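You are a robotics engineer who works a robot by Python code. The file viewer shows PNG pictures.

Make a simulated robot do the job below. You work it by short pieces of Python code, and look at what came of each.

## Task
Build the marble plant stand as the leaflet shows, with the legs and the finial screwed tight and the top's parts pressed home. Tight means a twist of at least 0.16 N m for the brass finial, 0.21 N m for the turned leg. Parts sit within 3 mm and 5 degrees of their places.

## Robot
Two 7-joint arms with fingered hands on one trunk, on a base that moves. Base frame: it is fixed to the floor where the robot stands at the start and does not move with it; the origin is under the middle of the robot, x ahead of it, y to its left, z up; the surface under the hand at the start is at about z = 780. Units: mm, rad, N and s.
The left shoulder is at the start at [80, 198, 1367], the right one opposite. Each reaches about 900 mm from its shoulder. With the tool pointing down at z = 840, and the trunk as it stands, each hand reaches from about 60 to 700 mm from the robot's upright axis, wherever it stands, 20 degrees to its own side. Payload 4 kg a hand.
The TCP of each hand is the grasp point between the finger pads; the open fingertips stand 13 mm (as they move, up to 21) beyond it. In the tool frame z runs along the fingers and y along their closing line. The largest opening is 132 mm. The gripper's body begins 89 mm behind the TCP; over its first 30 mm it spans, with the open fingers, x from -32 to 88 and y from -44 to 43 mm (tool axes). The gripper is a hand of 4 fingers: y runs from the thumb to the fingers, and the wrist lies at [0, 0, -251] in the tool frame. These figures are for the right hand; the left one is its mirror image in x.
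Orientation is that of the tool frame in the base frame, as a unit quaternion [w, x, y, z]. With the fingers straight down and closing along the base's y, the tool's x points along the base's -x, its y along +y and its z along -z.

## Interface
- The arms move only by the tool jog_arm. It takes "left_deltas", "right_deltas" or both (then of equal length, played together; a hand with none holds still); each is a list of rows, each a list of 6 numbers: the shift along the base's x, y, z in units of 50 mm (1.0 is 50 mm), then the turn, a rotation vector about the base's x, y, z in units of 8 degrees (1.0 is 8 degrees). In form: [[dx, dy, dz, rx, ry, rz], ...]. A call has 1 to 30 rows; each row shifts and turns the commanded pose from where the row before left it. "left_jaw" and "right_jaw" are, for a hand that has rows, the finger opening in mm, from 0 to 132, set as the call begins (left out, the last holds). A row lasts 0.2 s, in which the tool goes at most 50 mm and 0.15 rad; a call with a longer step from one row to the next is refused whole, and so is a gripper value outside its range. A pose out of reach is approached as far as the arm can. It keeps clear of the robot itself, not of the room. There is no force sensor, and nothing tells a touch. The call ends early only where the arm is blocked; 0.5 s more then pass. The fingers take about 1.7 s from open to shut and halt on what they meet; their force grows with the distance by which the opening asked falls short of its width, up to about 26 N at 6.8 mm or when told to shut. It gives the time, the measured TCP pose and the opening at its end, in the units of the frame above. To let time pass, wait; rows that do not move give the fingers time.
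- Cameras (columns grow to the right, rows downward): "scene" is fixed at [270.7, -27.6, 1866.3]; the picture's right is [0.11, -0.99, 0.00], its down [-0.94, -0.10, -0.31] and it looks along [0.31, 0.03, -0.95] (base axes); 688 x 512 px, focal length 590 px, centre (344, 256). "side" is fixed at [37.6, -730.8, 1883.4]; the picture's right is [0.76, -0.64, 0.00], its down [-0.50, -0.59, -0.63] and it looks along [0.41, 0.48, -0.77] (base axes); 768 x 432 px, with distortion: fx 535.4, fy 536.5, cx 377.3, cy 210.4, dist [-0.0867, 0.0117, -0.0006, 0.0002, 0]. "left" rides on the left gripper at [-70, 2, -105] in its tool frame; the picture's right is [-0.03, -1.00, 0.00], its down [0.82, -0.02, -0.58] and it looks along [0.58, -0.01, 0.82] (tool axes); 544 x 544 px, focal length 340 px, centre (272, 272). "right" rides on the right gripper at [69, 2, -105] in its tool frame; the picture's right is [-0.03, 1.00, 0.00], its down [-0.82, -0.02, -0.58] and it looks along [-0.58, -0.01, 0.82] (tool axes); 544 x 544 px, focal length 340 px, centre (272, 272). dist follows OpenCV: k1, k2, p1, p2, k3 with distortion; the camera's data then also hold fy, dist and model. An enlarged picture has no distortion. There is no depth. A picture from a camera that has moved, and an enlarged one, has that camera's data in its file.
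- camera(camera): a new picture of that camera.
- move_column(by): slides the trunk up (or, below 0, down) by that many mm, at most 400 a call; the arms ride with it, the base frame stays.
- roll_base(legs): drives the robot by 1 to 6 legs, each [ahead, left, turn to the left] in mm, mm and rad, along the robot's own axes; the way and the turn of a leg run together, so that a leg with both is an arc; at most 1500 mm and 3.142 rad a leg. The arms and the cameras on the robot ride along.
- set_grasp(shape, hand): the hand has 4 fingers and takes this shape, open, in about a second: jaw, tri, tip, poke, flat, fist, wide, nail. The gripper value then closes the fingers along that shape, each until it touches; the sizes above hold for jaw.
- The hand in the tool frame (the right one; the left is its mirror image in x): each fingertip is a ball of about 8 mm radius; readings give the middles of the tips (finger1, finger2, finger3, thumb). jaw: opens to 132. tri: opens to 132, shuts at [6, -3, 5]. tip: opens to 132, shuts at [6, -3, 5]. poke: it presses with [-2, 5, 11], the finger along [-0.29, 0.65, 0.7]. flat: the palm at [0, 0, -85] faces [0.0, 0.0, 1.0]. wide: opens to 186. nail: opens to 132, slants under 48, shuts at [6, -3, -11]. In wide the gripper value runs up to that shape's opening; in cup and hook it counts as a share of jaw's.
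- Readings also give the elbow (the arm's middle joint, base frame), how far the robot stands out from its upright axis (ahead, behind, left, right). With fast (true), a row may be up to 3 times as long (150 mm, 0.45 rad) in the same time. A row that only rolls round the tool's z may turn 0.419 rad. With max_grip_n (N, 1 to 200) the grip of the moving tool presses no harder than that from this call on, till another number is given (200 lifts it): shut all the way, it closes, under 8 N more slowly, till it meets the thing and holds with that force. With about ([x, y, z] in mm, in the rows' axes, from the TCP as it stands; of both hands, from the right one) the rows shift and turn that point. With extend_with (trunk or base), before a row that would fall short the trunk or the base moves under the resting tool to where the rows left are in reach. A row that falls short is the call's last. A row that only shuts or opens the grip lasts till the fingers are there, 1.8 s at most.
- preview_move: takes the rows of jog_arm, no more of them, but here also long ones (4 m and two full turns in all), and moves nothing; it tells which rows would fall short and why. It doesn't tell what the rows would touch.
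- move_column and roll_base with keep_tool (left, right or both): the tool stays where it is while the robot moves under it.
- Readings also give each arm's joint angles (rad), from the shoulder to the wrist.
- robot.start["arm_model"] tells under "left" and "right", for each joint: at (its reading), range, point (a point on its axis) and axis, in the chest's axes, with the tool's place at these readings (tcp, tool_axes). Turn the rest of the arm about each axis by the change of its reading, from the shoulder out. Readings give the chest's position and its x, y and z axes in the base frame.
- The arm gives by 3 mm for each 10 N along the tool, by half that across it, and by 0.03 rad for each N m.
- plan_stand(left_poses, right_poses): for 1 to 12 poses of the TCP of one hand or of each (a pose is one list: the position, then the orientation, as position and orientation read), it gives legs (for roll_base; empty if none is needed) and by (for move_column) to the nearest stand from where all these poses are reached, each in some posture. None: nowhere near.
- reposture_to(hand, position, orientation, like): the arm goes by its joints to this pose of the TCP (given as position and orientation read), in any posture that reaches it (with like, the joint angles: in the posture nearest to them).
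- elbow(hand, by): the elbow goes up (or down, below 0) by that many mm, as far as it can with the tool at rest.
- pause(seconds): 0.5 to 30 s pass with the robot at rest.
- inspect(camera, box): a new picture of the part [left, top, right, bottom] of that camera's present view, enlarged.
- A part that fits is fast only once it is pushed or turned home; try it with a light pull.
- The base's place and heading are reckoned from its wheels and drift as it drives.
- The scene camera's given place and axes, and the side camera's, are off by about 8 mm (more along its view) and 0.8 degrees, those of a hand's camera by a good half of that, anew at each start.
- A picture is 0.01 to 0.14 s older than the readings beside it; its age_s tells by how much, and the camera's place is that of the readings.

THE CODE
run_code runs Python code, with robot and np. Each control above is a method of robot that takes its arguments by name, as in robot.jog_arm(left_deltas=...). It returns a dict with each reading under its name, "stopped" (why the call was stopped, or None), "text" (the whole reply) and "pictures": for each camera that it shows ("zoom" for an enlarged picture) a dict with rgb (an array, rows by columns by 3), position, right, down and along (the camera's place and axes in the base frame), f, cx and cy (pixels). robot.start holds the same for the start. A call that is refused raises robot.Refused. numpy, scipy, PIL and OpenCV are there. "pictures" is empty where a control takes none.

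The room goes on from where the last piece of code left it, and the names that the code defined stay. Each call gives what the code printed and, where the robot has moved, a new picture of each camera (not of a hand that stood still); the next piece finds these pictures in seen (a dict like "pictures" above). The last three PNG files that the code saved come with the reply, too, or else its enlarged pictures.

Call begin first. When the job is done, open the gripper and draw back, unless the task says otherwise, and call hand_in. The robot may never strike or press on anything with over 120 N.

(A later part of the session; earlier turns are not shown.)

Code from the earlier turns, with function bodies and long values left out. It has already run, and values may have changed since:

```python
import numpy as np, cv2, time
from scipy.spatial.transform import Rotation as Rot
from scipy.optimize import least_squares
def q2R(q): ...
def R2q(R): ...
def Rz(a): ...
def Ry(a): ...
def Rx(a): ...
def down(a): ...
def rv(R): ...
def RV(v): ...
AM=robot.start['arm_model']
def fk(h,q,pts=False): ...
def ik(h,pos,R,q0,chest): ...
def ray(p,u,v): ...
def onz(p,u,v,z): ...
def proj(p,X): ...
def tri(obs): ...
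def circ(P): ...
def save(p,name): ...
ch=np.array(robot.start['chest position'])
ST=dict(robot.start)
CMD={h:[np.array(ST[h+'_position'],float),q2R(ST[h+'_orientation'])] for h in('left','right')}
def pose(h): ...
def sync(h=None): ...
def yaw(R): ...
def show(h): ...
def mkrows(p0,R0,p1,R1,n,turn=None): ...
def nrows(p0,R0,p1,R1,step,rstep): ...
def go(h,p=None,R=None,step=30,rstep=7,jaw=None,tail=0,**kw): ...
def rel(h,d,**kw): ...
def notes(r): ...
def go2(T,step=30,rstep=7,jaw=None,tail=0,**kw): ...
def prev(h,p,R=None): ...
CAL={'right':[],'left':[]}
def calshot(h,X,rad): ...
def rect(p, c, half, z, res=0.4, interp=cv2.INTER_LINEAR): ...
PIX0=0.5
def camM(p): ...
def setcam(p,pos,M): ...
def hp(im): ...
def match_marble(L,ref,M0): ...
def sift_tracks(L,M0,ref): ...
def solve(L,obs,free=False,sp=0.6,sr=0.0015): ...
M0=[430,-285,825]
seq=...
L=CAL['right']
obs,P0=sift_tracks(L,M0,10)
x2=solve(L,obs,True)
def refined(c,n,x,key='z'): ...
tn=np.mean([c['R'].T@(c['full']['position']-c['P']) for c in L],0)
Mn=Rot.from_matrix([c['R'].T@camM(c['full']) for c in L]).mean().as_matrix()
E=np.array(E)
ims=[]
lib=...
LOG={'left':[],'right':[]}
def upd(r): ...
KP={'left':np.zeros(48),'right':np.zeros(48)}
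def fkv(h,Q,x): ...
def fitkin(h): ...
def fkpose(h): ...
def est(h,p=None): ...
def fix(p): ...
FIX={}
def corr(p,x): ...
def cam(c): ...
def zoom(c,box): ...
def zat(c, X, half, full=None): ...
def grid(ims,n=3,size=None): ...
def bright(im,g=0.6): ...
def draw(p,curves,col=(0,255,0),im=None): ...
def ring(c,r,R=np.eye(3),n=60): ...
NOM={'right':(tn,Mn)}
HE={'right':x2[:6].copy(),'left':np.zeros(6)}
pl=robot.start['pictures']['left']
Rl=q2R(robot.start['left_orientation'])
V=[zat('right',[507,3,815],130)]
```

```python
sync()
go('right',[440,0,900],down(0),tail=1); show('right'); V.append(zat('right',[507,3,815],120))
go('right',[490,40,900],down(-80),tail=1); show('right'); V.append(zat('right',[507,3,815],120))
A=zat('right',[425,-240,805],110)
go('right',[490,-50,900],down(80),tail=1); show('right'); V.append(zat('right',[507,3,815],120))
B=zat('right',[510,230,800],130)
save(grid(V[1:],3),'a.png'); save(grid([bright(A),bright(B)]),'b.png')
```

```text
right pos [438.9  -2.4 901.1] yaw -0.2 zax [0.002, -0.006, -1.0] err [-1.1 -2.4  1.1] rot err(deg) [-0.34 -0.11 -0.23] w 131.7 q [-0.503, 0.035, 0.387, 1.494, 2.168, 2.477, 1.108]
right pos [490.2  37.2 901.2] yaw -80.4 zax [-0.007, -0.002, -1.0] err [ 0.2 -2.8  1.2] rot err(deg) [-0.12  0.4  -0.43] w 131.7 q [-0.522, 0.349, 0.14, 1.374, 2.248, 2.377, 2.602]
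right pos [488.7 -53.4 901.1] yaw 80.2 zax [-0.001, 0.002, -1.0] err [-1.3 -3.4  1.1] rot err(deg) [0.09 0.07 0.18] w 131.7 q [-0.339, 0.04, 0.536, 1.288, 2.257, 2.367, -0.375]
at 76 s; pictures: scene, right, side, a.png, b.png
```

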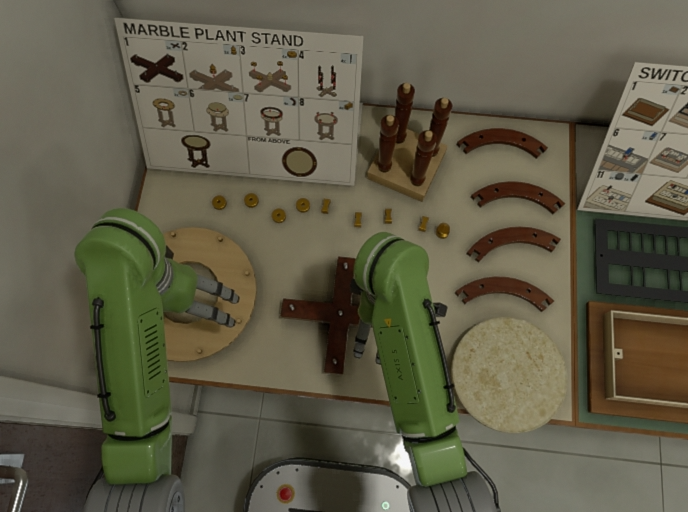

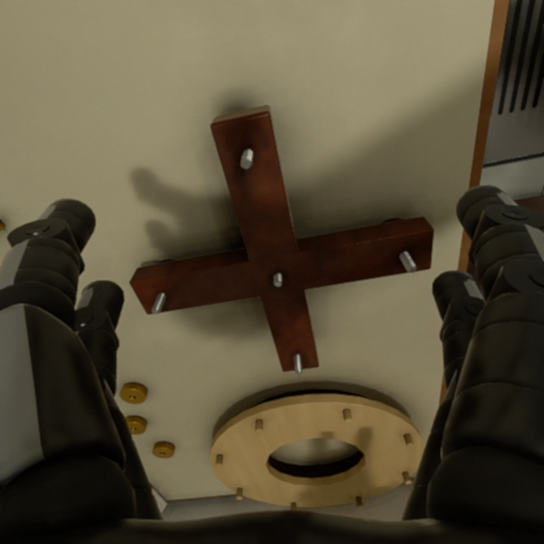

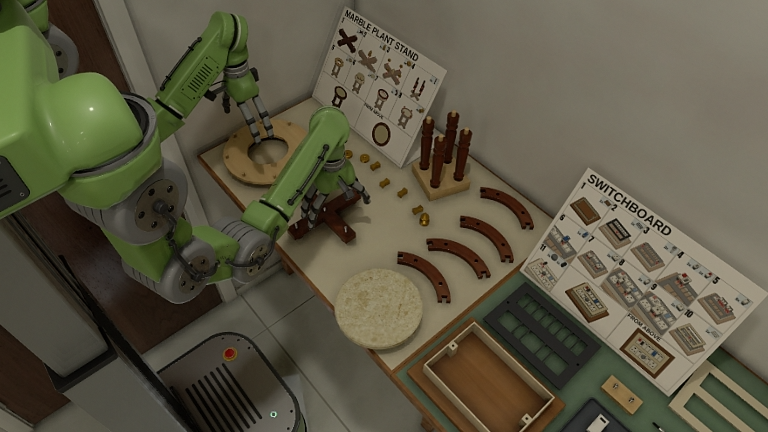

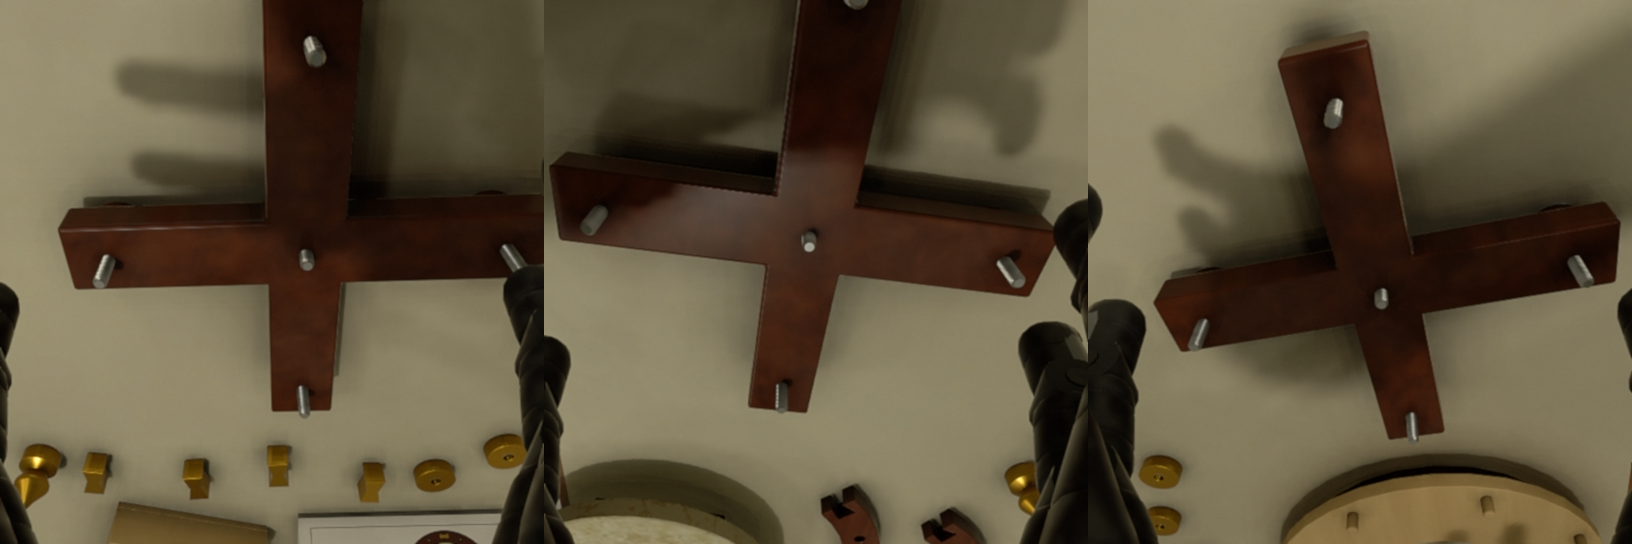

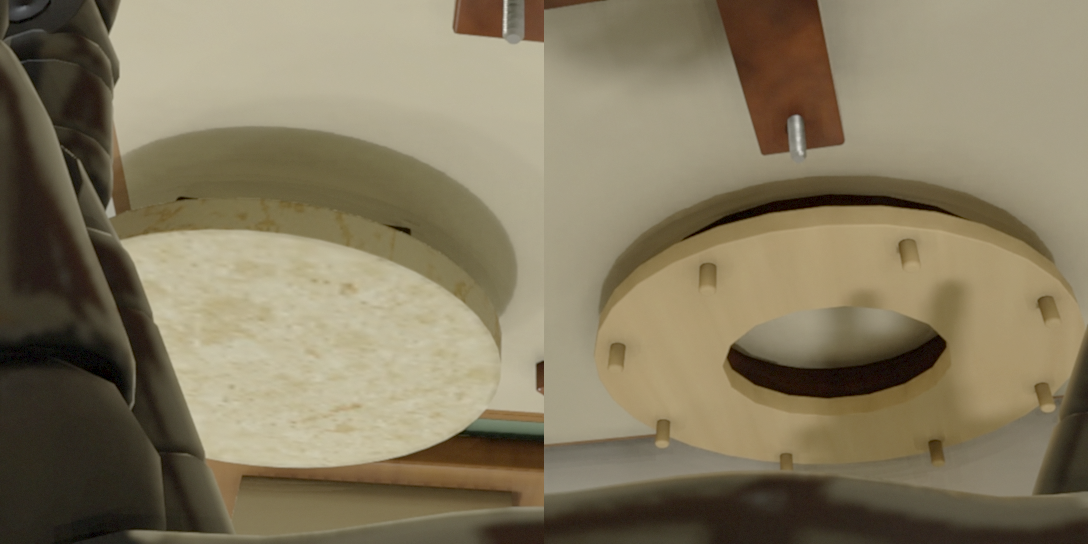

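```python
a,b,c=V[1],V[2],V[3]
F={'in x-y-':[(a,265,223),(b,295,275),(c,325,256)],'in x+y-':[(a,269,284),(b,222,264),(c,249,269)],'in x-y+':[(a,347,218),(b,312,206),(c,335,314)],'in x+y+':[(a,342,282),(b,235,195),(c,267,324)],
'y- x-':[(a,60,230),(b,263,412),(c,280,41)],'y- x+':[(a,75,289),(b,205,406),(c,191,62)],'x+ y-':[(a,272,411),(b,15,238),(c,66,301)],'x+ y+':[(a,331,410),(b,7,167),(c,93,351)],
'x- y-':[(b,485,296),(c,531,222)],'x- y+':[(b,509,231),(c,528,282)],
'sc':[(a,307,264),(b,265,246),(c,293,303)],'sx-':[(a,316,58),(b,473,281),(c,498,281)],'sy-':[(a,101,281),(b,237,407),(c,243,120)],'sx+':[(a,305,412),(b,44,229),(c,107,343)]}
for k,o in F.items(): print(k,*tri(o))
```

```text
in x-y- [496.4    1.78 808.48] [9.34, 21.75, 13.53]
in x+y- [502.19   0.88 820.63] [5.58, 18.52, 14.18]
in x-y+ [496.37  36.05 808.41] [10.28, 22.27, 12.94]
in x+y+ [502.67  32.52 820.19] [5.43, 17.32, 13.04]
y- x- [497.31 -88.63 806.52] [8.87, 21.0, 13.04]
y- x+ [501.65 -84.   822.02] [5.51, 17.27, 13.27]
x+ y- [489.33  -2.25 901.55] [4.12, 77.35, 77.73]
x+ y+ [492.96  17.71 901.32] [1.05, 77.47, 77.08]
x- y- [485.58   3.99 899.31] [78.24, 78.24]
x- y+ [480.47  25.74 900.27] [76.47, 76.47]
sc [500.66  17.79 819.59] [0.68, 0.62, 0.39]
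sx- [455.98  20.82 880.86] [54.96, 95.62, 46.28]
sy- [500.78 -68.97 827.47] [0.62, 0.4, 0.4]
sx+ [493.51   9.02 896.28] [5.22, 69.75, 68.2]
at 76 s; pictures: none, as the robot has not moved
```

```python
F={'in x-y-':[(a,265,223),(b,222,264),(c,325,256)],'in x+y-':[(a,269,284),(b,295,275),(c,249,269)],'in x-y+':[(a,347,218),(b,235,195),(c,335,314)],'in x+y+':[(a,342,282),(b,312,206),(c,267,324)],
'y- x-':[(a,60,230),(b,205,406),(c,280,41)],'y- x+':[(a,75,289),(b,263,412),(c,191,62)],'x+ y-':[(a,272,411),(b,485,296),(c,66,301)],'x+ y+':[(a,331,410),(b,509,231),(c,93,351)],
'x- y-':[(b,15,238),(c,531,222)],'x- y+':[(b,7,167),(c,528,282)],
'sc':[(a,307,264),(b,265,246),(c,293,303)],'sx-':[(a,316,58),(b,44,229),(c,498,281)],'sy-':[(a,101,281),(b,237,407),(c,243,120)],'sx+':[(a,305,412),(b,473,281),(c,107,343)]}
for k,o in F.items(): print(k,*tri(o))
```

```text
in x-y- [483.84   1.25 811.26] [1.01, 1.07, 1.07]
in x+y- [517.38   1.35 811.21] [0.72, 0.73, 0.3]
in x-y+ [484.37  34.82 810.79] [1.19, 2.05, 1.14]
in x+y+ [517.27  34.55 811.13] [0.63, 1.26, 0.68]
y- x- [484.78 -87.42 810.97] [0.27, 0.66, 0.55]
y- x+ [516.81 -87.6  811.17] [0.55, 0.98, 0.71]
x+ y- [606.85   1.92 810.52] [0.59, 1.12, 0.75]
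x+ y+ [605.68  34.14 810.67] [0.29, 1.08, 0.84]
x- y- [395.05   2.62 811.71] [0.08, 0.08]
x- y+ [395.3   33.79 812.23] [0.68, 0.68]
sc [500.66  17.79 819.59] [0.68, 0.62, 0.39]
sx- [413.67  17.54 828.48] [0.36, 0.34, 0.17]
sy- [500.78 -68.97 827.47] [0.62, 0.4, 0.4]
sx+ [587.92  17.88 827.13] [0.66, 1.11, 0.49]
at 76 s; pictures: none, as the robot has not moved
```

```python
lib=r'''
def settle(h,p=None,R=None,tol=0.5,n=3,**kw):
    p=CMD[h][0].copy() if p is None else np.array(p,float); R=CMD[h][1].copy() if R is None else R
    if not go(h,p,R,**kw): return False
    for i in range(n):
        P,Rm=est(h); e=np.linalg.norm(P-p); er=np.degrees(np.linalg.norm(rv(Rm@R.T)))
        if e<tol and er<0.25: break
        if e>8 or er>3: print('settle: big error',P-p,er); return False
        CMD[h]=[P,Rm]; go(h,p,R)
    return True
def resync(h): CMD[h]=list(est(h))
'''
open('lib7.py','w').write(lib); exec(lib)
go('right',[490,-100,980],down(0))
print(prev('right',[540,-520,1000],down(0)))
go('right',[540,-520,1000],down(0)); show('right')
print(prev('left',[480,-150,930],down(120)))
```

```text
/10 every row is in reach
right pos [ 538.5 -524.9 1000.6] yaw -0.5 zax [0.0, 0.0, -1.0] err [-1.5 -4.9  0.6] rot err(deg) [ 0.    0.   -0.46] w 131.7 q [0.621, 0.613, 0.412, 0.86, 2.229, 2.405, 0.042]
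/10 every row is in reach
at 82 s; pictures: scene, right, side
```

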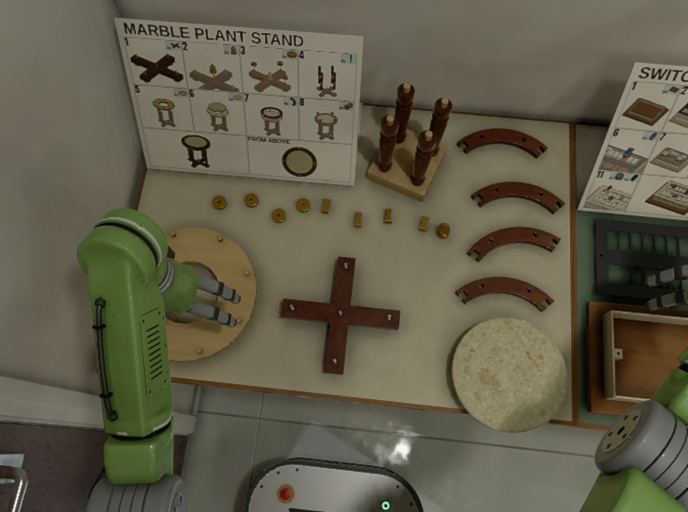

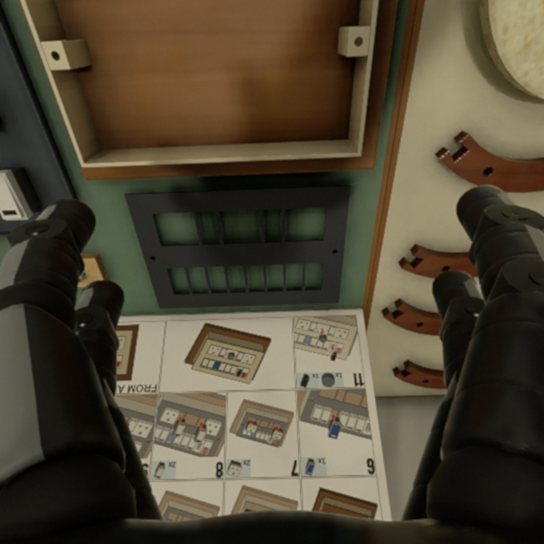

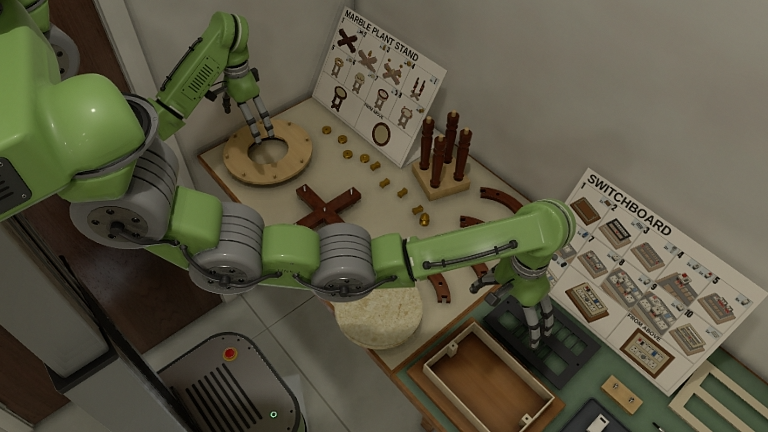

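```python
def calshot(h,X,rad):
    p=robot.camera(camera=h)['pictures'][h]; P,R=pose(h)
    ang=np.linspace(0,2*np.pi,24); pts=proj(p,np.array(X)+np.c_[rad*np.cos(ang),rad*np.sin(ang),0*ang])
    lo=np.clip(pts.min(0),0,544); hi=np.clip(pts.max(0),0,544)
    z=robot.inspect(camera=h,box=[int(v) for v in (*lo,*hi)])['pictures']['zoom']
    CAL[h].append(dict(full=p,z=z,P=P,R=R,cP=CMD[h][0].copy(),cR=CMD[h][1].copy(),q=ST[h+'_joint angles'],ch=ST['chest position'],ca=ST['chest axes']))
M0=[425,-286,823.5]
go('left',[470,0,960],down(130))
seq=[([440,-200,930],down(90)),([430,-230,900],down(90)),([430,-240,900],down(45)),([430,-250,900],down(10)),([420,-240,920],Rx(-25)@down(30)),([410,-240,920],Rx(-30)@down(90)),([410,-240,900],down(135)),([400,-250,900],down(180)),([400,-250,920],Rx(-25)@down(180)),([400,-250,920],Rx(-25)@down(240)),([400,-250,910],Rx(-10)@down(220)),([400,-240,930],Ry(-25)@down(180)),([400,-240,930],Ry(-25)@down(110)),([400,-220,930],Ry(20)@down(110)),([420,-200,940],down(120))]
for p,R in seq:
    t=prev('left',p,R)
    if 'every row' not in t: print(p,t); continue
    ok=go('left',p,R,tail=1); show('left'); 
    if not ok: break
    calshot('left',M0,100)
print(len(CAL['left']))
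save(grid([c['z'] for c in CAL['left']],5,272),'a.png')
```

```text
left pos [ 442.1 -202.4  930.1] yaw 90.0 zax [0.001, -0.004, -1.0] err [ 2.1 -2.4  0.1] rot err(deg) [-0.24 -0.08  0.  ] w 132.2 q [-0.836, 0.492, 0.358, 0.941, 2.342, 2.238, 0.035]
left pos [ 431.4 -232.8  900.3] yaw 90.0 zax [0.0, -0.003, -1.0] err [ 1.4 -2.8  0.3] rot err(deg) [-0.16  0.    0.  ] w 132.2 q [-0.887, 0.602, 0.232, 0.86, 2.435, 2.084, 0.178]
left pos [ 429.8 -242.4  899.8] yaw 45.0 zax [-0.01, 0.004, -1.0] err [-0.2 -2.4 -0.2] rot err(deg) [0.25 0.6  0.03] w 132.2 q [-0.897, 0.63, 0.264, 0.757, 2.466, 2.035, -0.569]
left pos [ 429.7 -251.7  900.6] yaw 10.2 zax [-0.008, -0.003, -1.0] err [-0.3 -1.7  0.6] rot err(deg) [-0.15  0.45  0.21] w 132.2 q [-0.908, 0.658, 0.286, 0.679, 2.494, 1.983, -1.138]
left pos [ 420.7 -241.7  921.9] yaw 29.9 zax [-0.004, -0.425, -0.905] err [ 0.7 -1.7  1.9] rot err(deg) [-0.16  0.17 -0.11] w 132.2 q [-0.775, 0.229, 0.426, 1.19, 2.862, 1.854, -0.826]
[410, -240, 920] /8 left hand would fall short: row 5, 8 (row 5: joint 3, 5 at its end (1 is at the shoulder); short by 2.0 mm and 0.14 rad; another posture of the arm reaches the last pose; with extend_with the robot looks for a place from which the rows are in reach)
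left pos [ 408.3 -241.   902.7] yaw 135.1 zax [-0.004, -0.0, -1.0] err [-1.7 -1.   2.7] rot err(deg) [-0.02  0.26  0.08] w 132.2 q [-0.927, 0.567, 0.258, 0.888, 2.419, 2.117, 0.99]
left pos [ 400.8 -250.8  901.6] yaw -179.5 zax [-0.0, 0.002, -1.0] err [ 0.8 -0.8  1.6] rot err(deg) [ 0.11 -0.    0.46] w 132.2 q [-0.953, 0.607, 0.183, 0.923, 2.412, 2.119, 1.801]
left pos [ 401.2 -252.   922.4] yaw -179.9 zax [0.002, -0.425, -0.905] err [ 1.2 -2.   2.4] rot err(deg) [-0.18 -0.09  0.14] w 132.2 q [-0.82, 0.284, 0.253, 1.353, 2.829, 1.888, 1.831]
left pos [ 401.5 -252.1  922.1] yaw -119.8 zax [0.001, -0.422, -0.907] err [ 1.5 -2.1  2.1] rot err(deg) [0.07 0.05 0.21] w 132.2 q [-0.82, 0.298, 0.229, 1.361, 2.826, 1.892, 2.882]
left pos [ 402.  -251.2  912.1] yaw -139.7 zax [0.008, -0.171, -0.985] err [ 2.  -1.2  2.1] rot err(deg) [ 0.14 -0.39  0.32] w 132.2 q [-0.904, 0.454, 0.237, 1.133, 2.545, 2.07, 2.494]
[400, -240, 930] /7 left hand would fall short: row 7 (row 7: the arm would meet the other arm; short by 3.0 mm and 0.122 rad; another posture of the arm reaches the last pose; with extend_with the robot looks for a place from which the rows are in reach)
[400, -240, 930] /15 left hand would fall short: row 12, 13, 14, 15 (row 12: the arm would meet the other arm; short by 2.0 mm and 0.14 rad; another posture of the arm reaches the last pose; with extend_with the robot looks for a place from which the rows are in reach)
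left pos [ 400.1 -220.1  929.5] yaw 110.3 zax [-0.345, -0.002, -0.939] err [ 0.1 -0.1 -0.5] rot err(deg) [-0.04  0.16  0.27] w 132.2 q [-0.799, 0.719, 0.29, 0.604, 2.531, 2.342, 0.325]
left pos [ 419.8 -201.3  942.2] yaw 120.2 zax [-0.003, -0.005, -1.0] err [-0.2 -1.3  2.2] rot err(deg) [-0.3   0.17  0.16] w 132.2 q [-0.864, 0.393, 0.499, 0.977, 2.255, 2.375, 0.501]
12
at 109 s; pictures: scene, left, side, a.png
```

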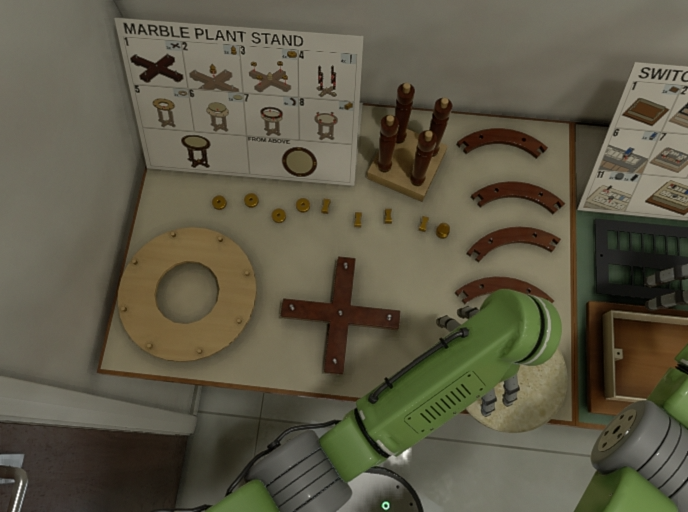

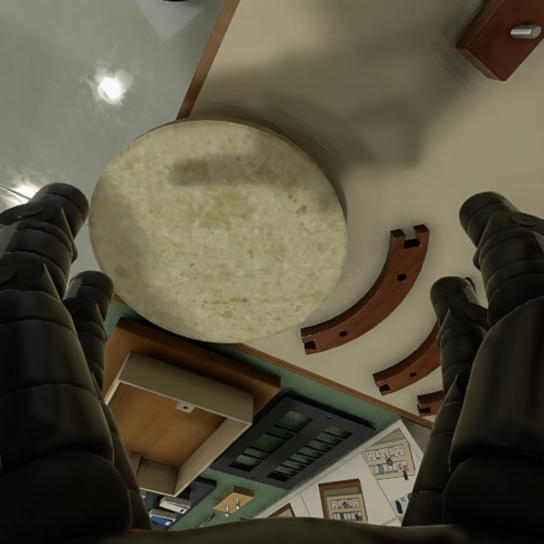

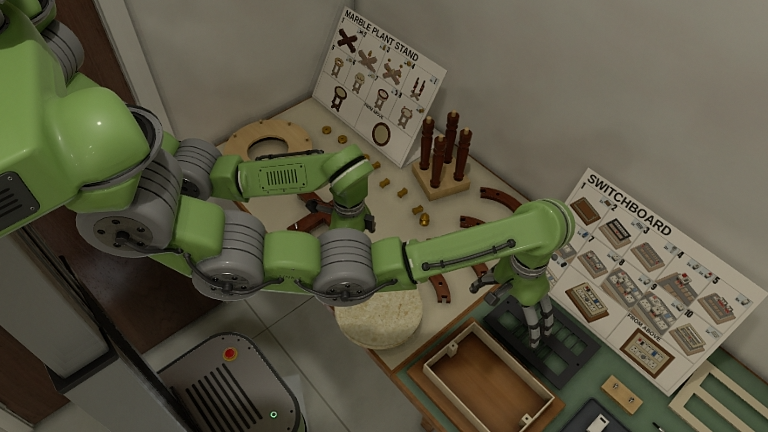

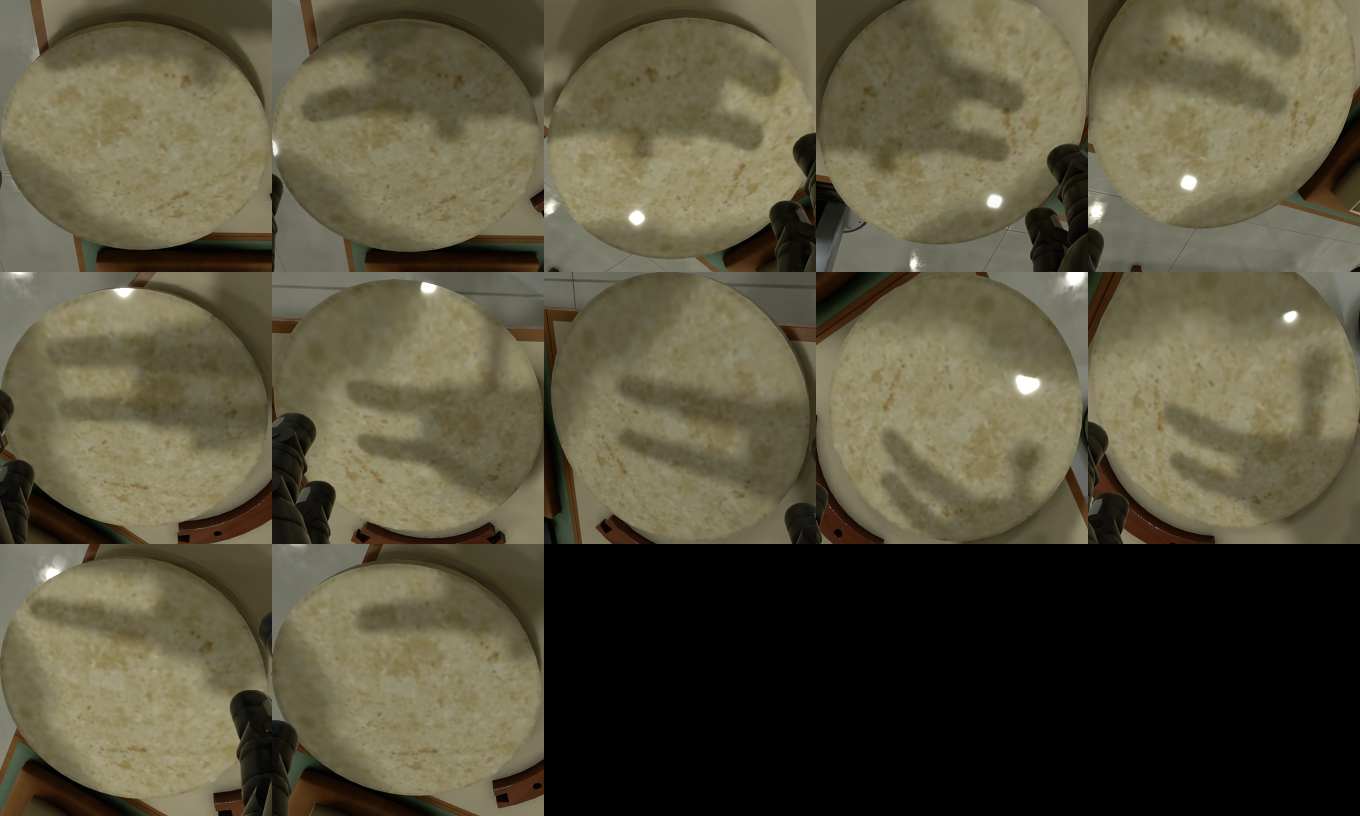

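```python
Ll=CAL['left']
NOM['left']=(np.mean([c['R'].T@(c['full']['position']-c['P']) for c in Ll],0),Rot.from_matrix([c['R'].T@camM(c['full']) for c in Ll]).mean().as_matrix()); print(NOM['left'])
fitkin('left'); fitkin('right')
LL=[]
for h in('right','left'):
    t,M=NOM[h]
    for c in CAL[h]:
        Rc=camM(c['full'])@M.T; Pc=c['full']['position']-Rc@t
        Ps=[Pc,c['P']]; Rs=[Rc,c['R']]; w=[.8,1]; wr=[2.5,1]
        if 'ch' in c:
            p_,r_=fkv(h,np.array([c['q']]),KP[h]); A=np.array(c['ca']).T; Ps.append(A@p_[0]+c['ch']); Rs.append(A@r_[0]); w.append(1.2); wr.append(1.5)
        P=np.average(Ps,0,w); R=Rot.from_matrix(Rs).mean(wr).as_matrix()
        LL.append(dict(h=h,z=setcam(c['z'],P+R@t,R@M),P=P,R=R))
obs,P0=sift_tracks(LL,M0,13)
on=np.array([o[0] for o in obs]); ok=np.array([o[1] for o in obs]); uv=np.array([o[2] for o in obs]); cnt=np.bincount(ok)
def camof(n,x):
    c=LL[n]; p=corr(c['z'],x[:6] if c['h']=='right' else x[6:12]); d=x[13+6*n:19+6*n]
    return setcam(p,p['position']+d[:3],RV(d[3:])@camM(p))
def f(x,full=False):
    W=np.zeros((len(obs),2))
    for n in range(len(LL)):
        p=camof(n,x); k=on==n; d=np.c_[(uv[k,0]-p['cx'])/p['f'],(uv[k,1]-p['cy'])/p['f'],np.ones(k.sum())]@camM(p).T
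        W[k]=(p['position']+d*((x[12]-p['position'][2])/d[:,2])[:,None])[:,:2]
    mean=np.c_[np.bincount(ok,W[:,0])/cnt,np.bincount(ok,W[:,1])/cnt]; r=(W-mean[ok]).ravel()
    if full: return r,mean
    return np.r_[r/0.15,(x[13:].reshape(-1,6)/[.5,.5,.5,.001,.001,.001]).ravel(),x[:12]/np.tile([3,3,4,.008,.008,.008],2)]
s=least_squares(f,np.r_[HE['right'],np.zeros(6),823.5,np.zeros(6*len(LL))],x_scale='jac'); xb=s.x
sd=np.sqrt(np.diag(np.linalg.inv(s.jac.T@s.jac)))
for i,h in((0,'right'),(6,'left')): print(h,xb[i:i+3],np.degrees(xb[i+3:i+6]),'sd',sd[i:i+3],np.degrees(sd[i+3:i+6])); HE[h]=xb[i:i+6].copy()
print(xb[12],sd[12],f(xb,True)[0].std())
D=xb[13:].reshape(-1,6); print(D[:23,:3].mean(0),D[:23,:3].std(0),D[23:,:3].mean(0),D[23:,:3].std(0),np.degrees(D[:,3:].std(0)))
SR=zoom('scene',[100,215,280,375]); SC=zoom('scene',[260,245,420,385]); save(grid([SR,SC]),'a.png')
```

```text
(array([ -69.48,    1.95, -104.9 ]), array([[-0.03,  0.82,  0.58],
       [-1.  , -0.02, -0.01],
       [ 0.  , -0.58,  0.82]]))
left 17 pos res [0.73 0.49 0.69] rot res deg [0.08 0.08 0.08]
right 23 pos res [0.81 0.74 1.2 ] rot res deg [0.06 0.08 0.09]
[638, 569, 626, 555, 649, 750, 453, 564, 787, 656, 726, 467, 448, 2465, 486, 464, 639, 674, 595, 347, 630, 610, 662, 991, 871, 801, 736, 803, 689, 714, 819, 783, 830, 892, 941]
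right [-1.24 -2.37 -0.22] [-0.38 -0.08  0.43] sd [0.13 0.2  0.42] [0.02 0.03 0.03]
left [-1.63 -0.13  3.92] [-0.08  0.33  0.27] sd [0.17 0.22 0.52] [0.02 0.03 0.04]
823.6456166679745 0.3270117072582556 0.08118592189209367
[-0.31  0.19  0.01] [0.58 0.48 0.73] [ 0.6  -0.36 -0.01] [0.44 0.48 0.4 ] [0.03 0.03 0.07]
at 109 s; pictures: a.png
```

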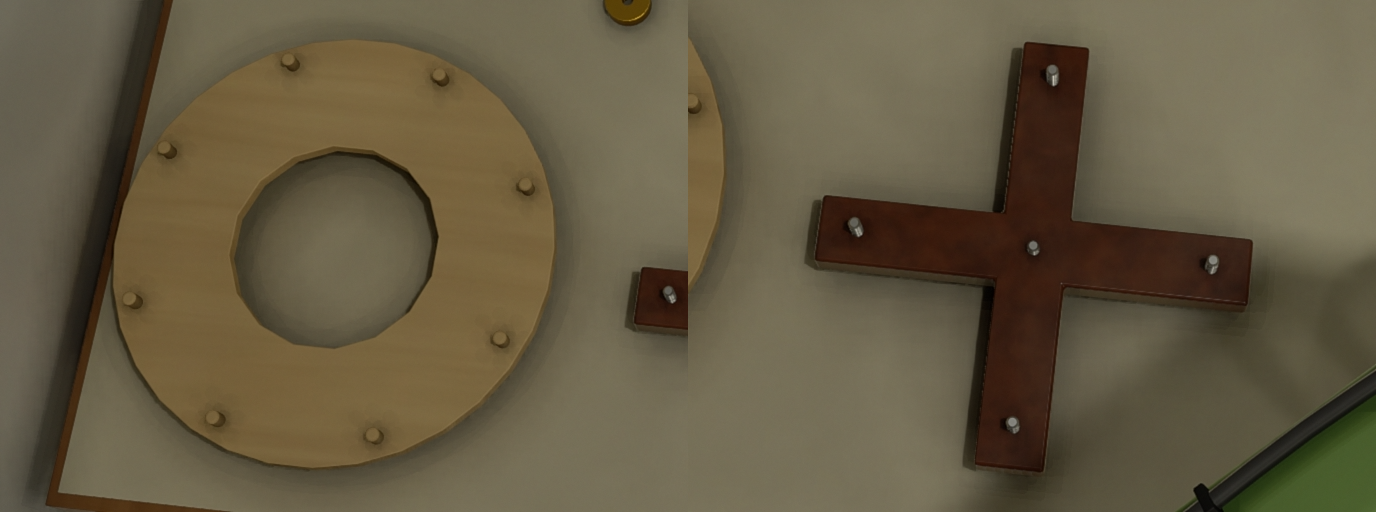

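```python
go('left',[480,100,950],down(150)); go('left',[470,270,940],down(180),tail=1); show('left')
RG=[zat('left',[515,295,815],150)]
go('right',[560,-170,930],down(0),tail=1); show('right')
Z1=zat('right',[690,-130,795],70)
go('left',[590,210,900],down(180),tail=1); show('left')
W1=zat('left',[705,190,790],120)
save(grid([RG[0],Z1,W1]),'a.png')
```

```text
left pos [469.3 269.5 940.5] yaw -179.9 zax [0.0, -0.008, -1.0] err [-0.7 -0.5  0.5] rot err(deg) [-0.46  0.    0.11] w 132.2 q [0.188, -0.182, 0.845, 1.342, 2.023, 2.676, 0.26]
right pos [ 558.3 -172.8  932.6] yaw -0.3 zax [0.002, -0.004, -1.0] err [-1.7 -2.8  2.6] rot err(deg) [-0.23 -0.11 -0.34] w 131.7 q [-0.054, 0.269, 0.419, 1.269, 2.112, 2.552, 0.606]
left pos [590.4 210.8 900.8] yaw 180.0 zax [0.002, -0.004, -1.0] err [0.4 0.8 0.8] rot err(deg) [-0.23 -0.11  0.  ] w 132.2 q [0.028, 0.358, 0.412, 1.03, 2.335, 2.255, 0.733]
at 119 s; pictures: scene, right, left, side, a.png
```

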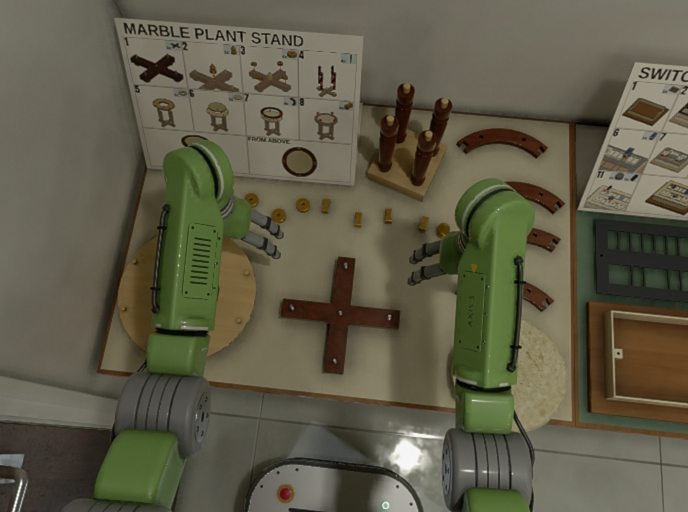

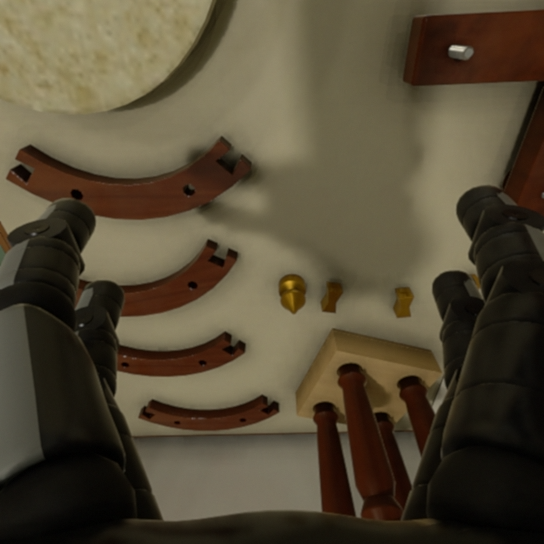

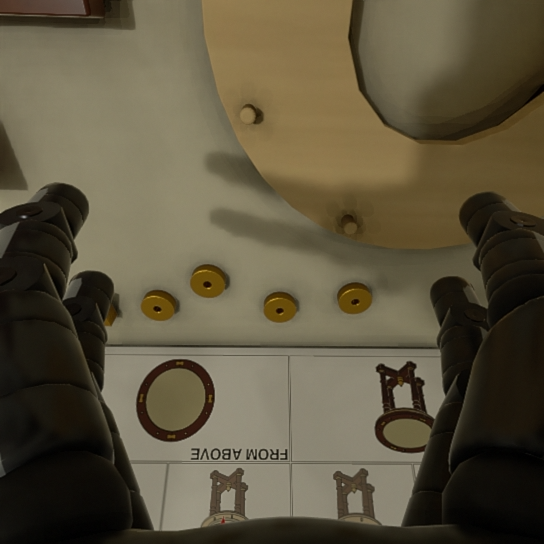

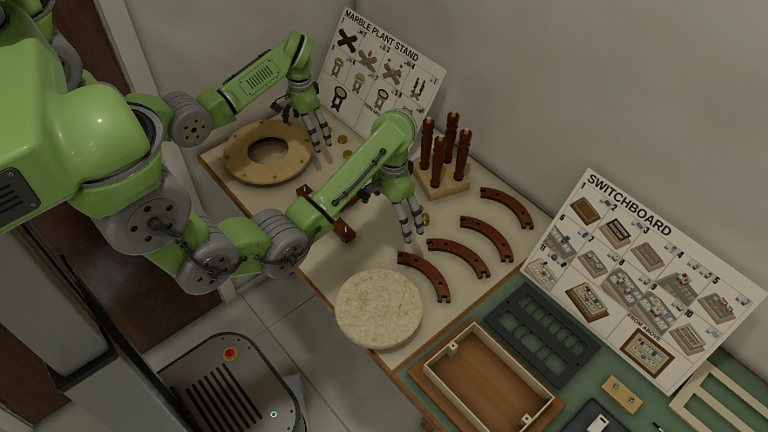

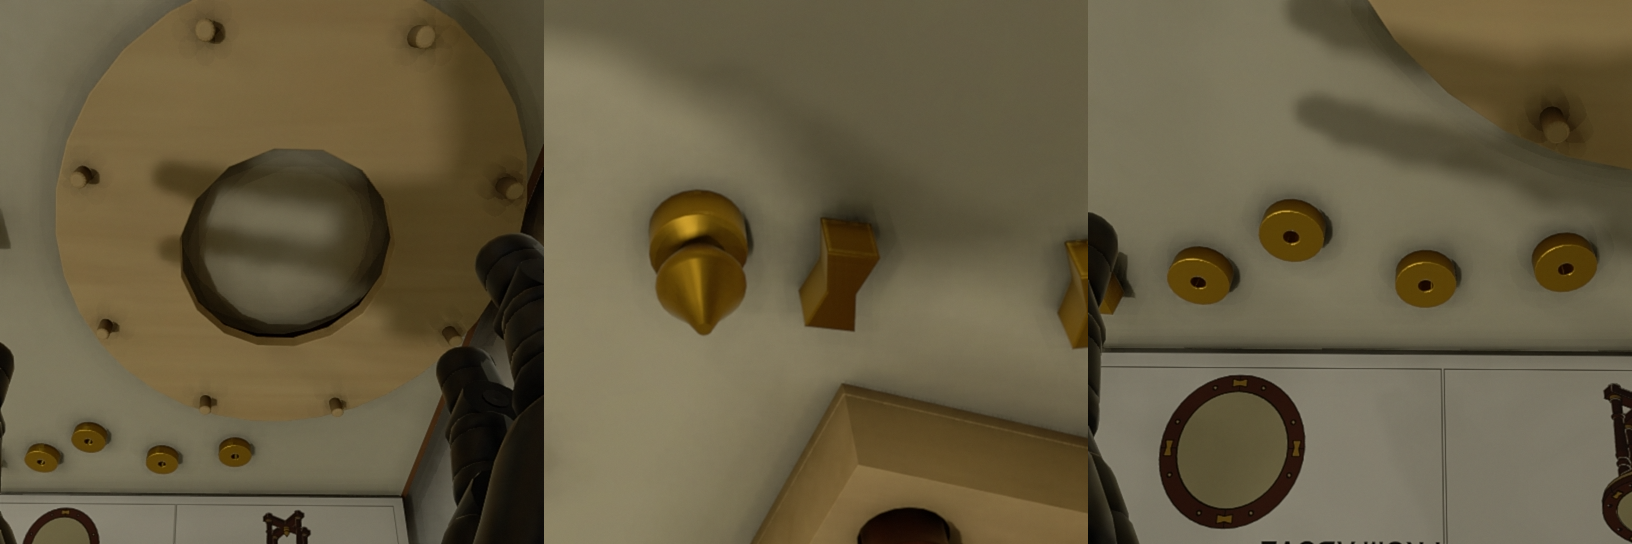

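```python
LW=cam('left')
go('left',[560,260,930],down(140),tail=1); W2=zat('left',[705,190,790],120); LW2=cam('left')
go('right',[600,-220,870],down(50),tail=1); show('right'); Z2=zat('right',[690,-130,795],70)
go('right',[580,-200,1080],down(25),tail=1); show('right'); G1=zat('right',[830,-70,930],130)
go('right',[560,20,1080],down(-15),tail=1); show('right'); G2=zat('right',[830,-70,930],130)
save(grid([W2,Z2]),'a.png'); save(grid([G1,G2]),'b.png'); save(grid([LW,LW2]),'c.png')
```

```text
right pos [ 597.3 -222.1  870.6] yaw 49.7 zax [0.003, 0.003, -1.0] err [-2.7 -2.1  0.6] rot err(deg) [ 0.2  -0.16 -0.31] w 131.7 q [0.049, 0.443, 0.257, 1.016, 2.417, 2.117, -0.072]
right pos [ 580.5 -202.3 1079.8] yaw 25.0 zax [0.003, -0.003, -1.0] err [ 0.5 -2.3 -0.2] rot err(deg) [-0.2  -0.16 -0.04] w 131.7 q [0.007, 0.227, 1.107, 0.73, 1.855, 2.848, -0.159]
right pos [ 559.1   17.3 1081.5] yaw -15.3 zax [0.001, -0.004, -1.0] err [-0.9 -2.7  1.5] rot err(deg) [-0.24 -0.08 -0.29] w 131.7 q [-0.424, 0.358, 1.037, 0.613, 2.004, 2.683, 1.127]
at 129 s; pictures: scene, right, left, side, a.png, b.png, c.png
```

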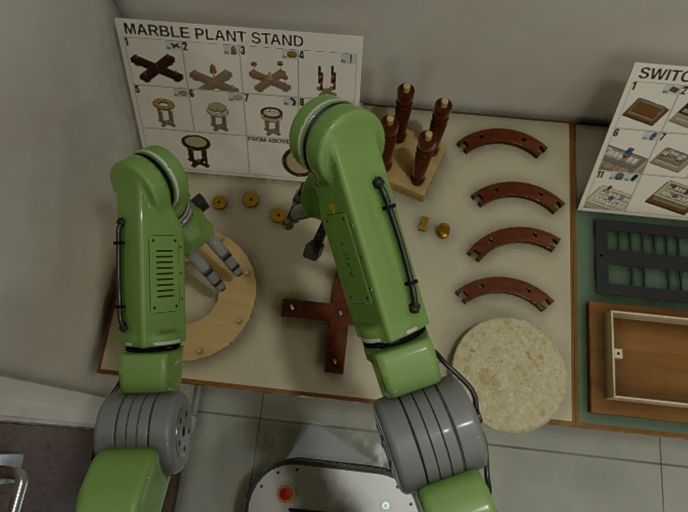

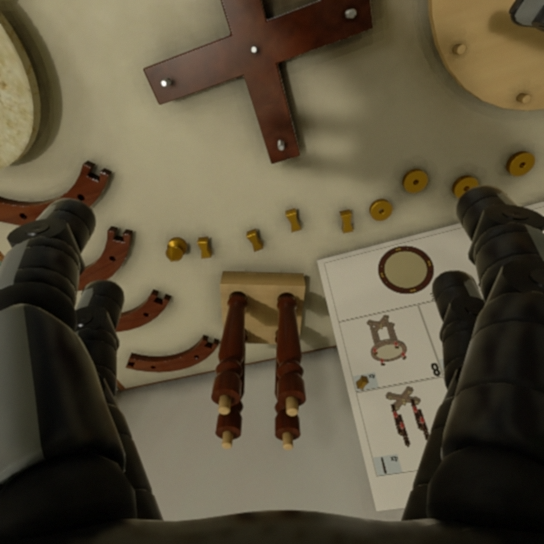

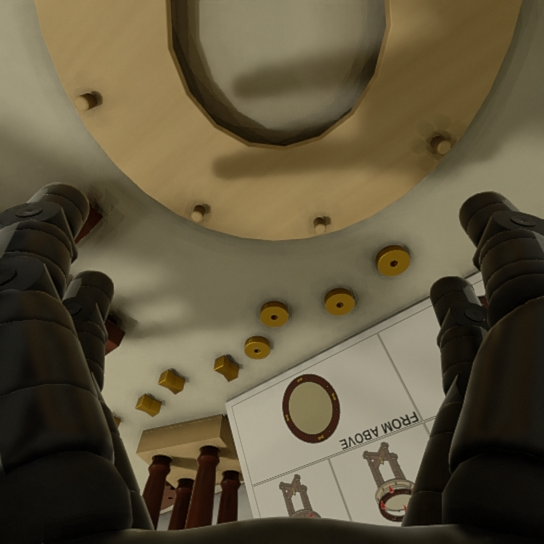

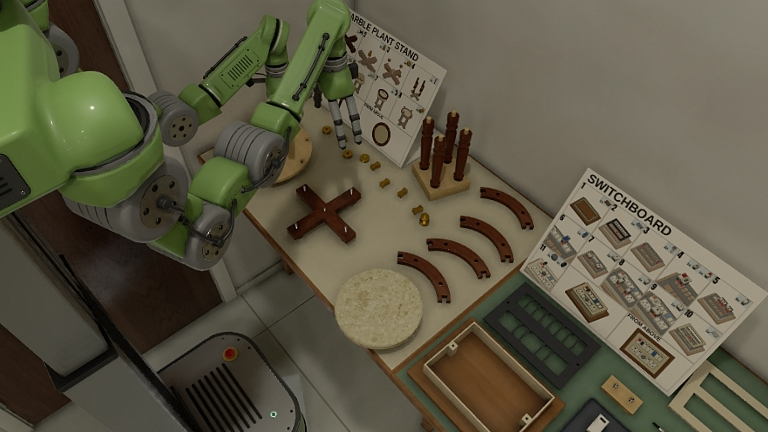

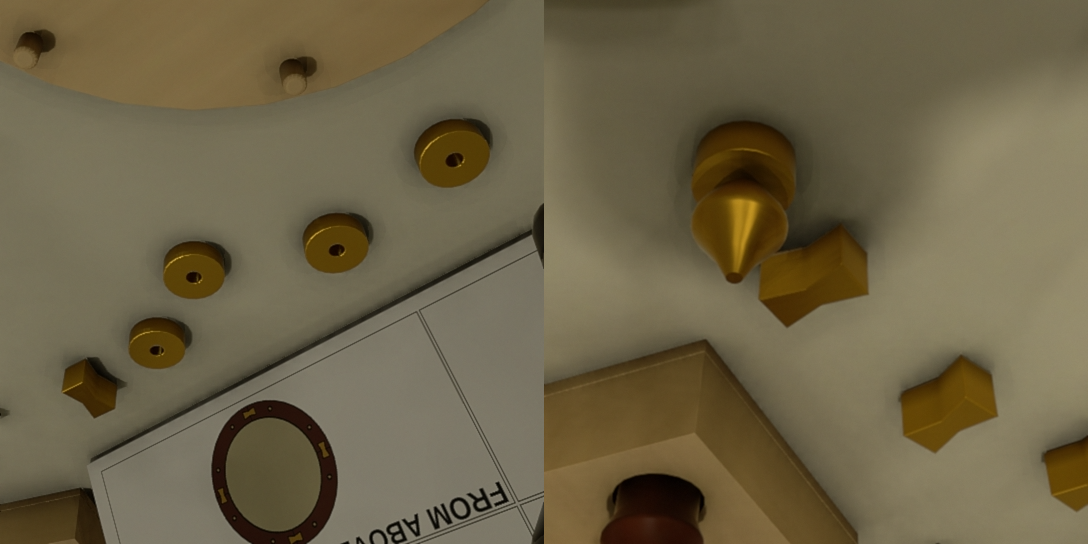

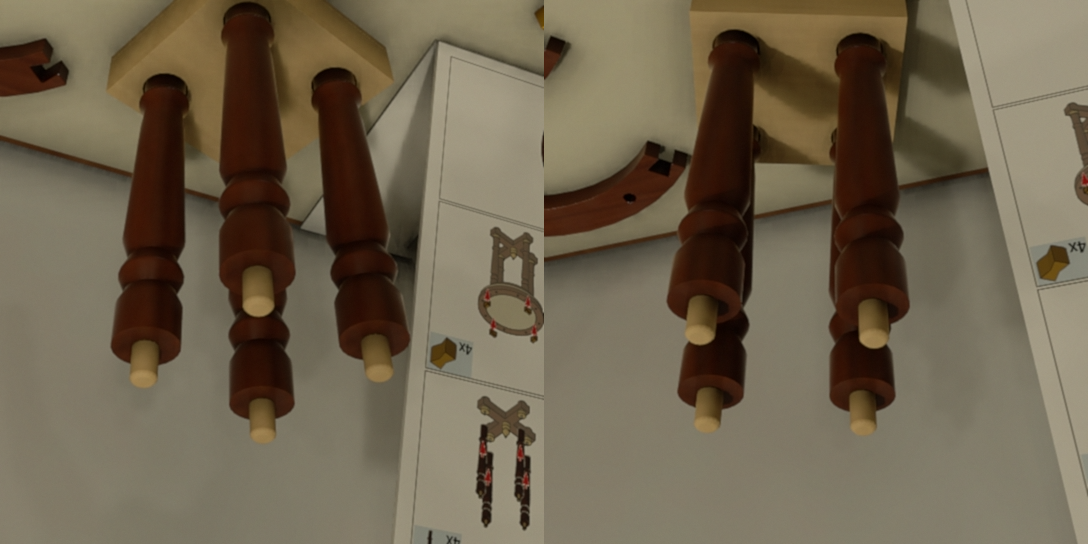

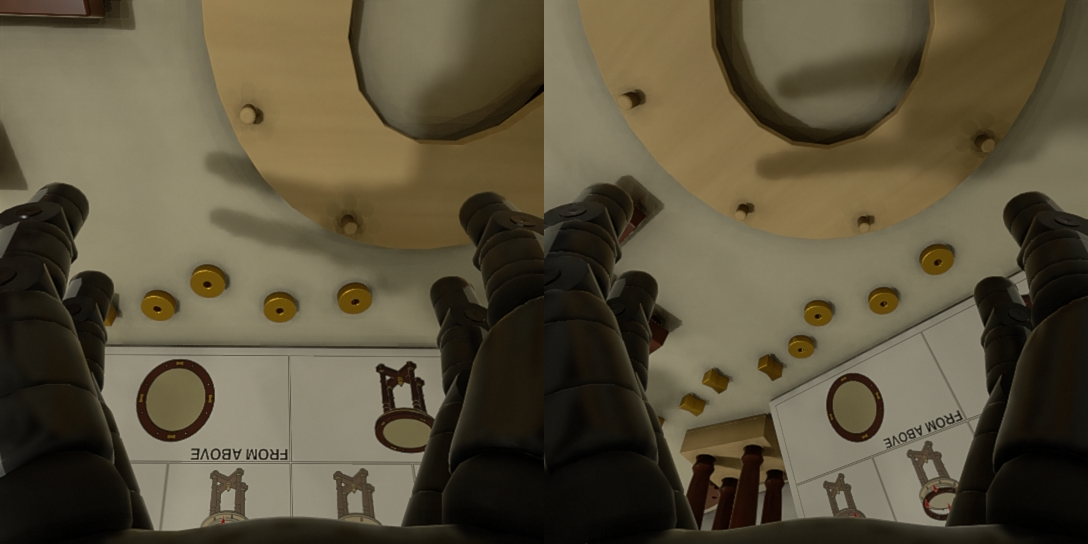

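```python
r0=RG[0]
F2={'fin':[(Z1,160,328),(Z2,190,278),(V[0],38,487)],
'w4':[(W1,111,282),(W2,157,350),(r0,42,461)],'w3':[(W1,203,237),(W2,194,277),(r0,90,441)],'w2':[(W1,337,286),(W2,336,250),(r0,163,463)],'w1':[(W1,477,269),(W2,455,160),(r0,235,456)],
'A':[(G1,144,378),(G2,164,423)],'B':[(G1,258,305),(G2,156,335)],'C':[(G1,263,434),(G2,319,426)],'D':[(G1,379,372),(G2,330,337)],
'p0':[(r0,79,177),(LW2,83,102)],'p1':[(r0,103,331),(LW,247,115),(LW2,197,215)],'p2':[(r0,205,405),(LW,348,226),(LW2,320,227)],'p3':[(r0,337,408),(LW2,443,146)],
'rack_bot':[(Z1,299,384),(Z2,162,340)],'rack_top':[(Z1,315,465),(Z2,151,434)],'key4a':[(Z1,261,325),(Z2,215,299)],'key4b':[(Z1,310,331),(Z2,243,326)]}
PT={}
for k,o in F2.items(): PT[k],e=tri(o); print(k,PT[k],e)
pz=np.mean([PT[k][2] for k in('p0','p1','p2','p3')])
pegs=np.array([onz(r0,u,v,pz) for u,v in [(79,177),(103,331),(205,405),(337,408),(452,340),(510,190),(424,36),(205,31)]]); c0,r,e=circ(pegs); print(c0,r,e,np.degrees(np.arctan2(*(pegs[:,:2]-c0).T[::-1])))
print('leaflet bottom',onz(LW,110,346,782),onz(LW,430,349,782),onz(W2,88,463,782))
```

```text
fin [ 687.77 -159.56  817.5 ] [0.47, 0.34, 0.48]
w4 [716.45 115.8  784.37] [1.13, 1.15, 1.58]
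w3 [689.16 160.55 785.08] [0.93, 1.28, 1.72]
w2 [715.5  219.31 785.19] [1.33, 1.44, 1.91]
w1 [704.41 281.56 785.22] [1.02, 1.01, 1.28]
A [ 845.61 -125.06  986.71] [0.26, 0.26]
B [ 779.77 -102.57  986.96] [0.08, 0.08]
C [867.97 -59.52 986.87] [0.21, 0.21]
D [802.2  -36.66 986.9 ] [0.26, 0.26]
p0 [466.91 195.05 814.68] [1.23, 1.23]
p1 [557.13 195.92 816.64] [1.24, 0.64, 1.5]
p2 [619.09 256.92 814.29] [1.76, 1.06, 1.74]
p3 [622.94 349.02 808.84] [1.3, 1.3]
rack_bot [ 746.64 -117.09  779.03] [0.32, 0.32]
rack_top [ 746.38 -117.19  810.34] [0.25, 0.25]
key4a [ 708.71 -131.88  794.33] [0.2, 0.2]
key4b [ 711.35 -118.61  794.05] [0.42, 0.42]
[511.83 302.96] 115.84877367430867 [ 0.32  0.76 -0.85 -0.28  0.79 -0.32  0.22 -0.66] [-112.88  -66.72  -23.17   23.23   66.1   112.58  156.64 -156.85]
leaflet bottom [767.54  62.14 782.  ] [764.95 364.38 782.  ] [766.97  21.04 782.  ]
at 129 s; pictures: none, as the robot has not moved
```

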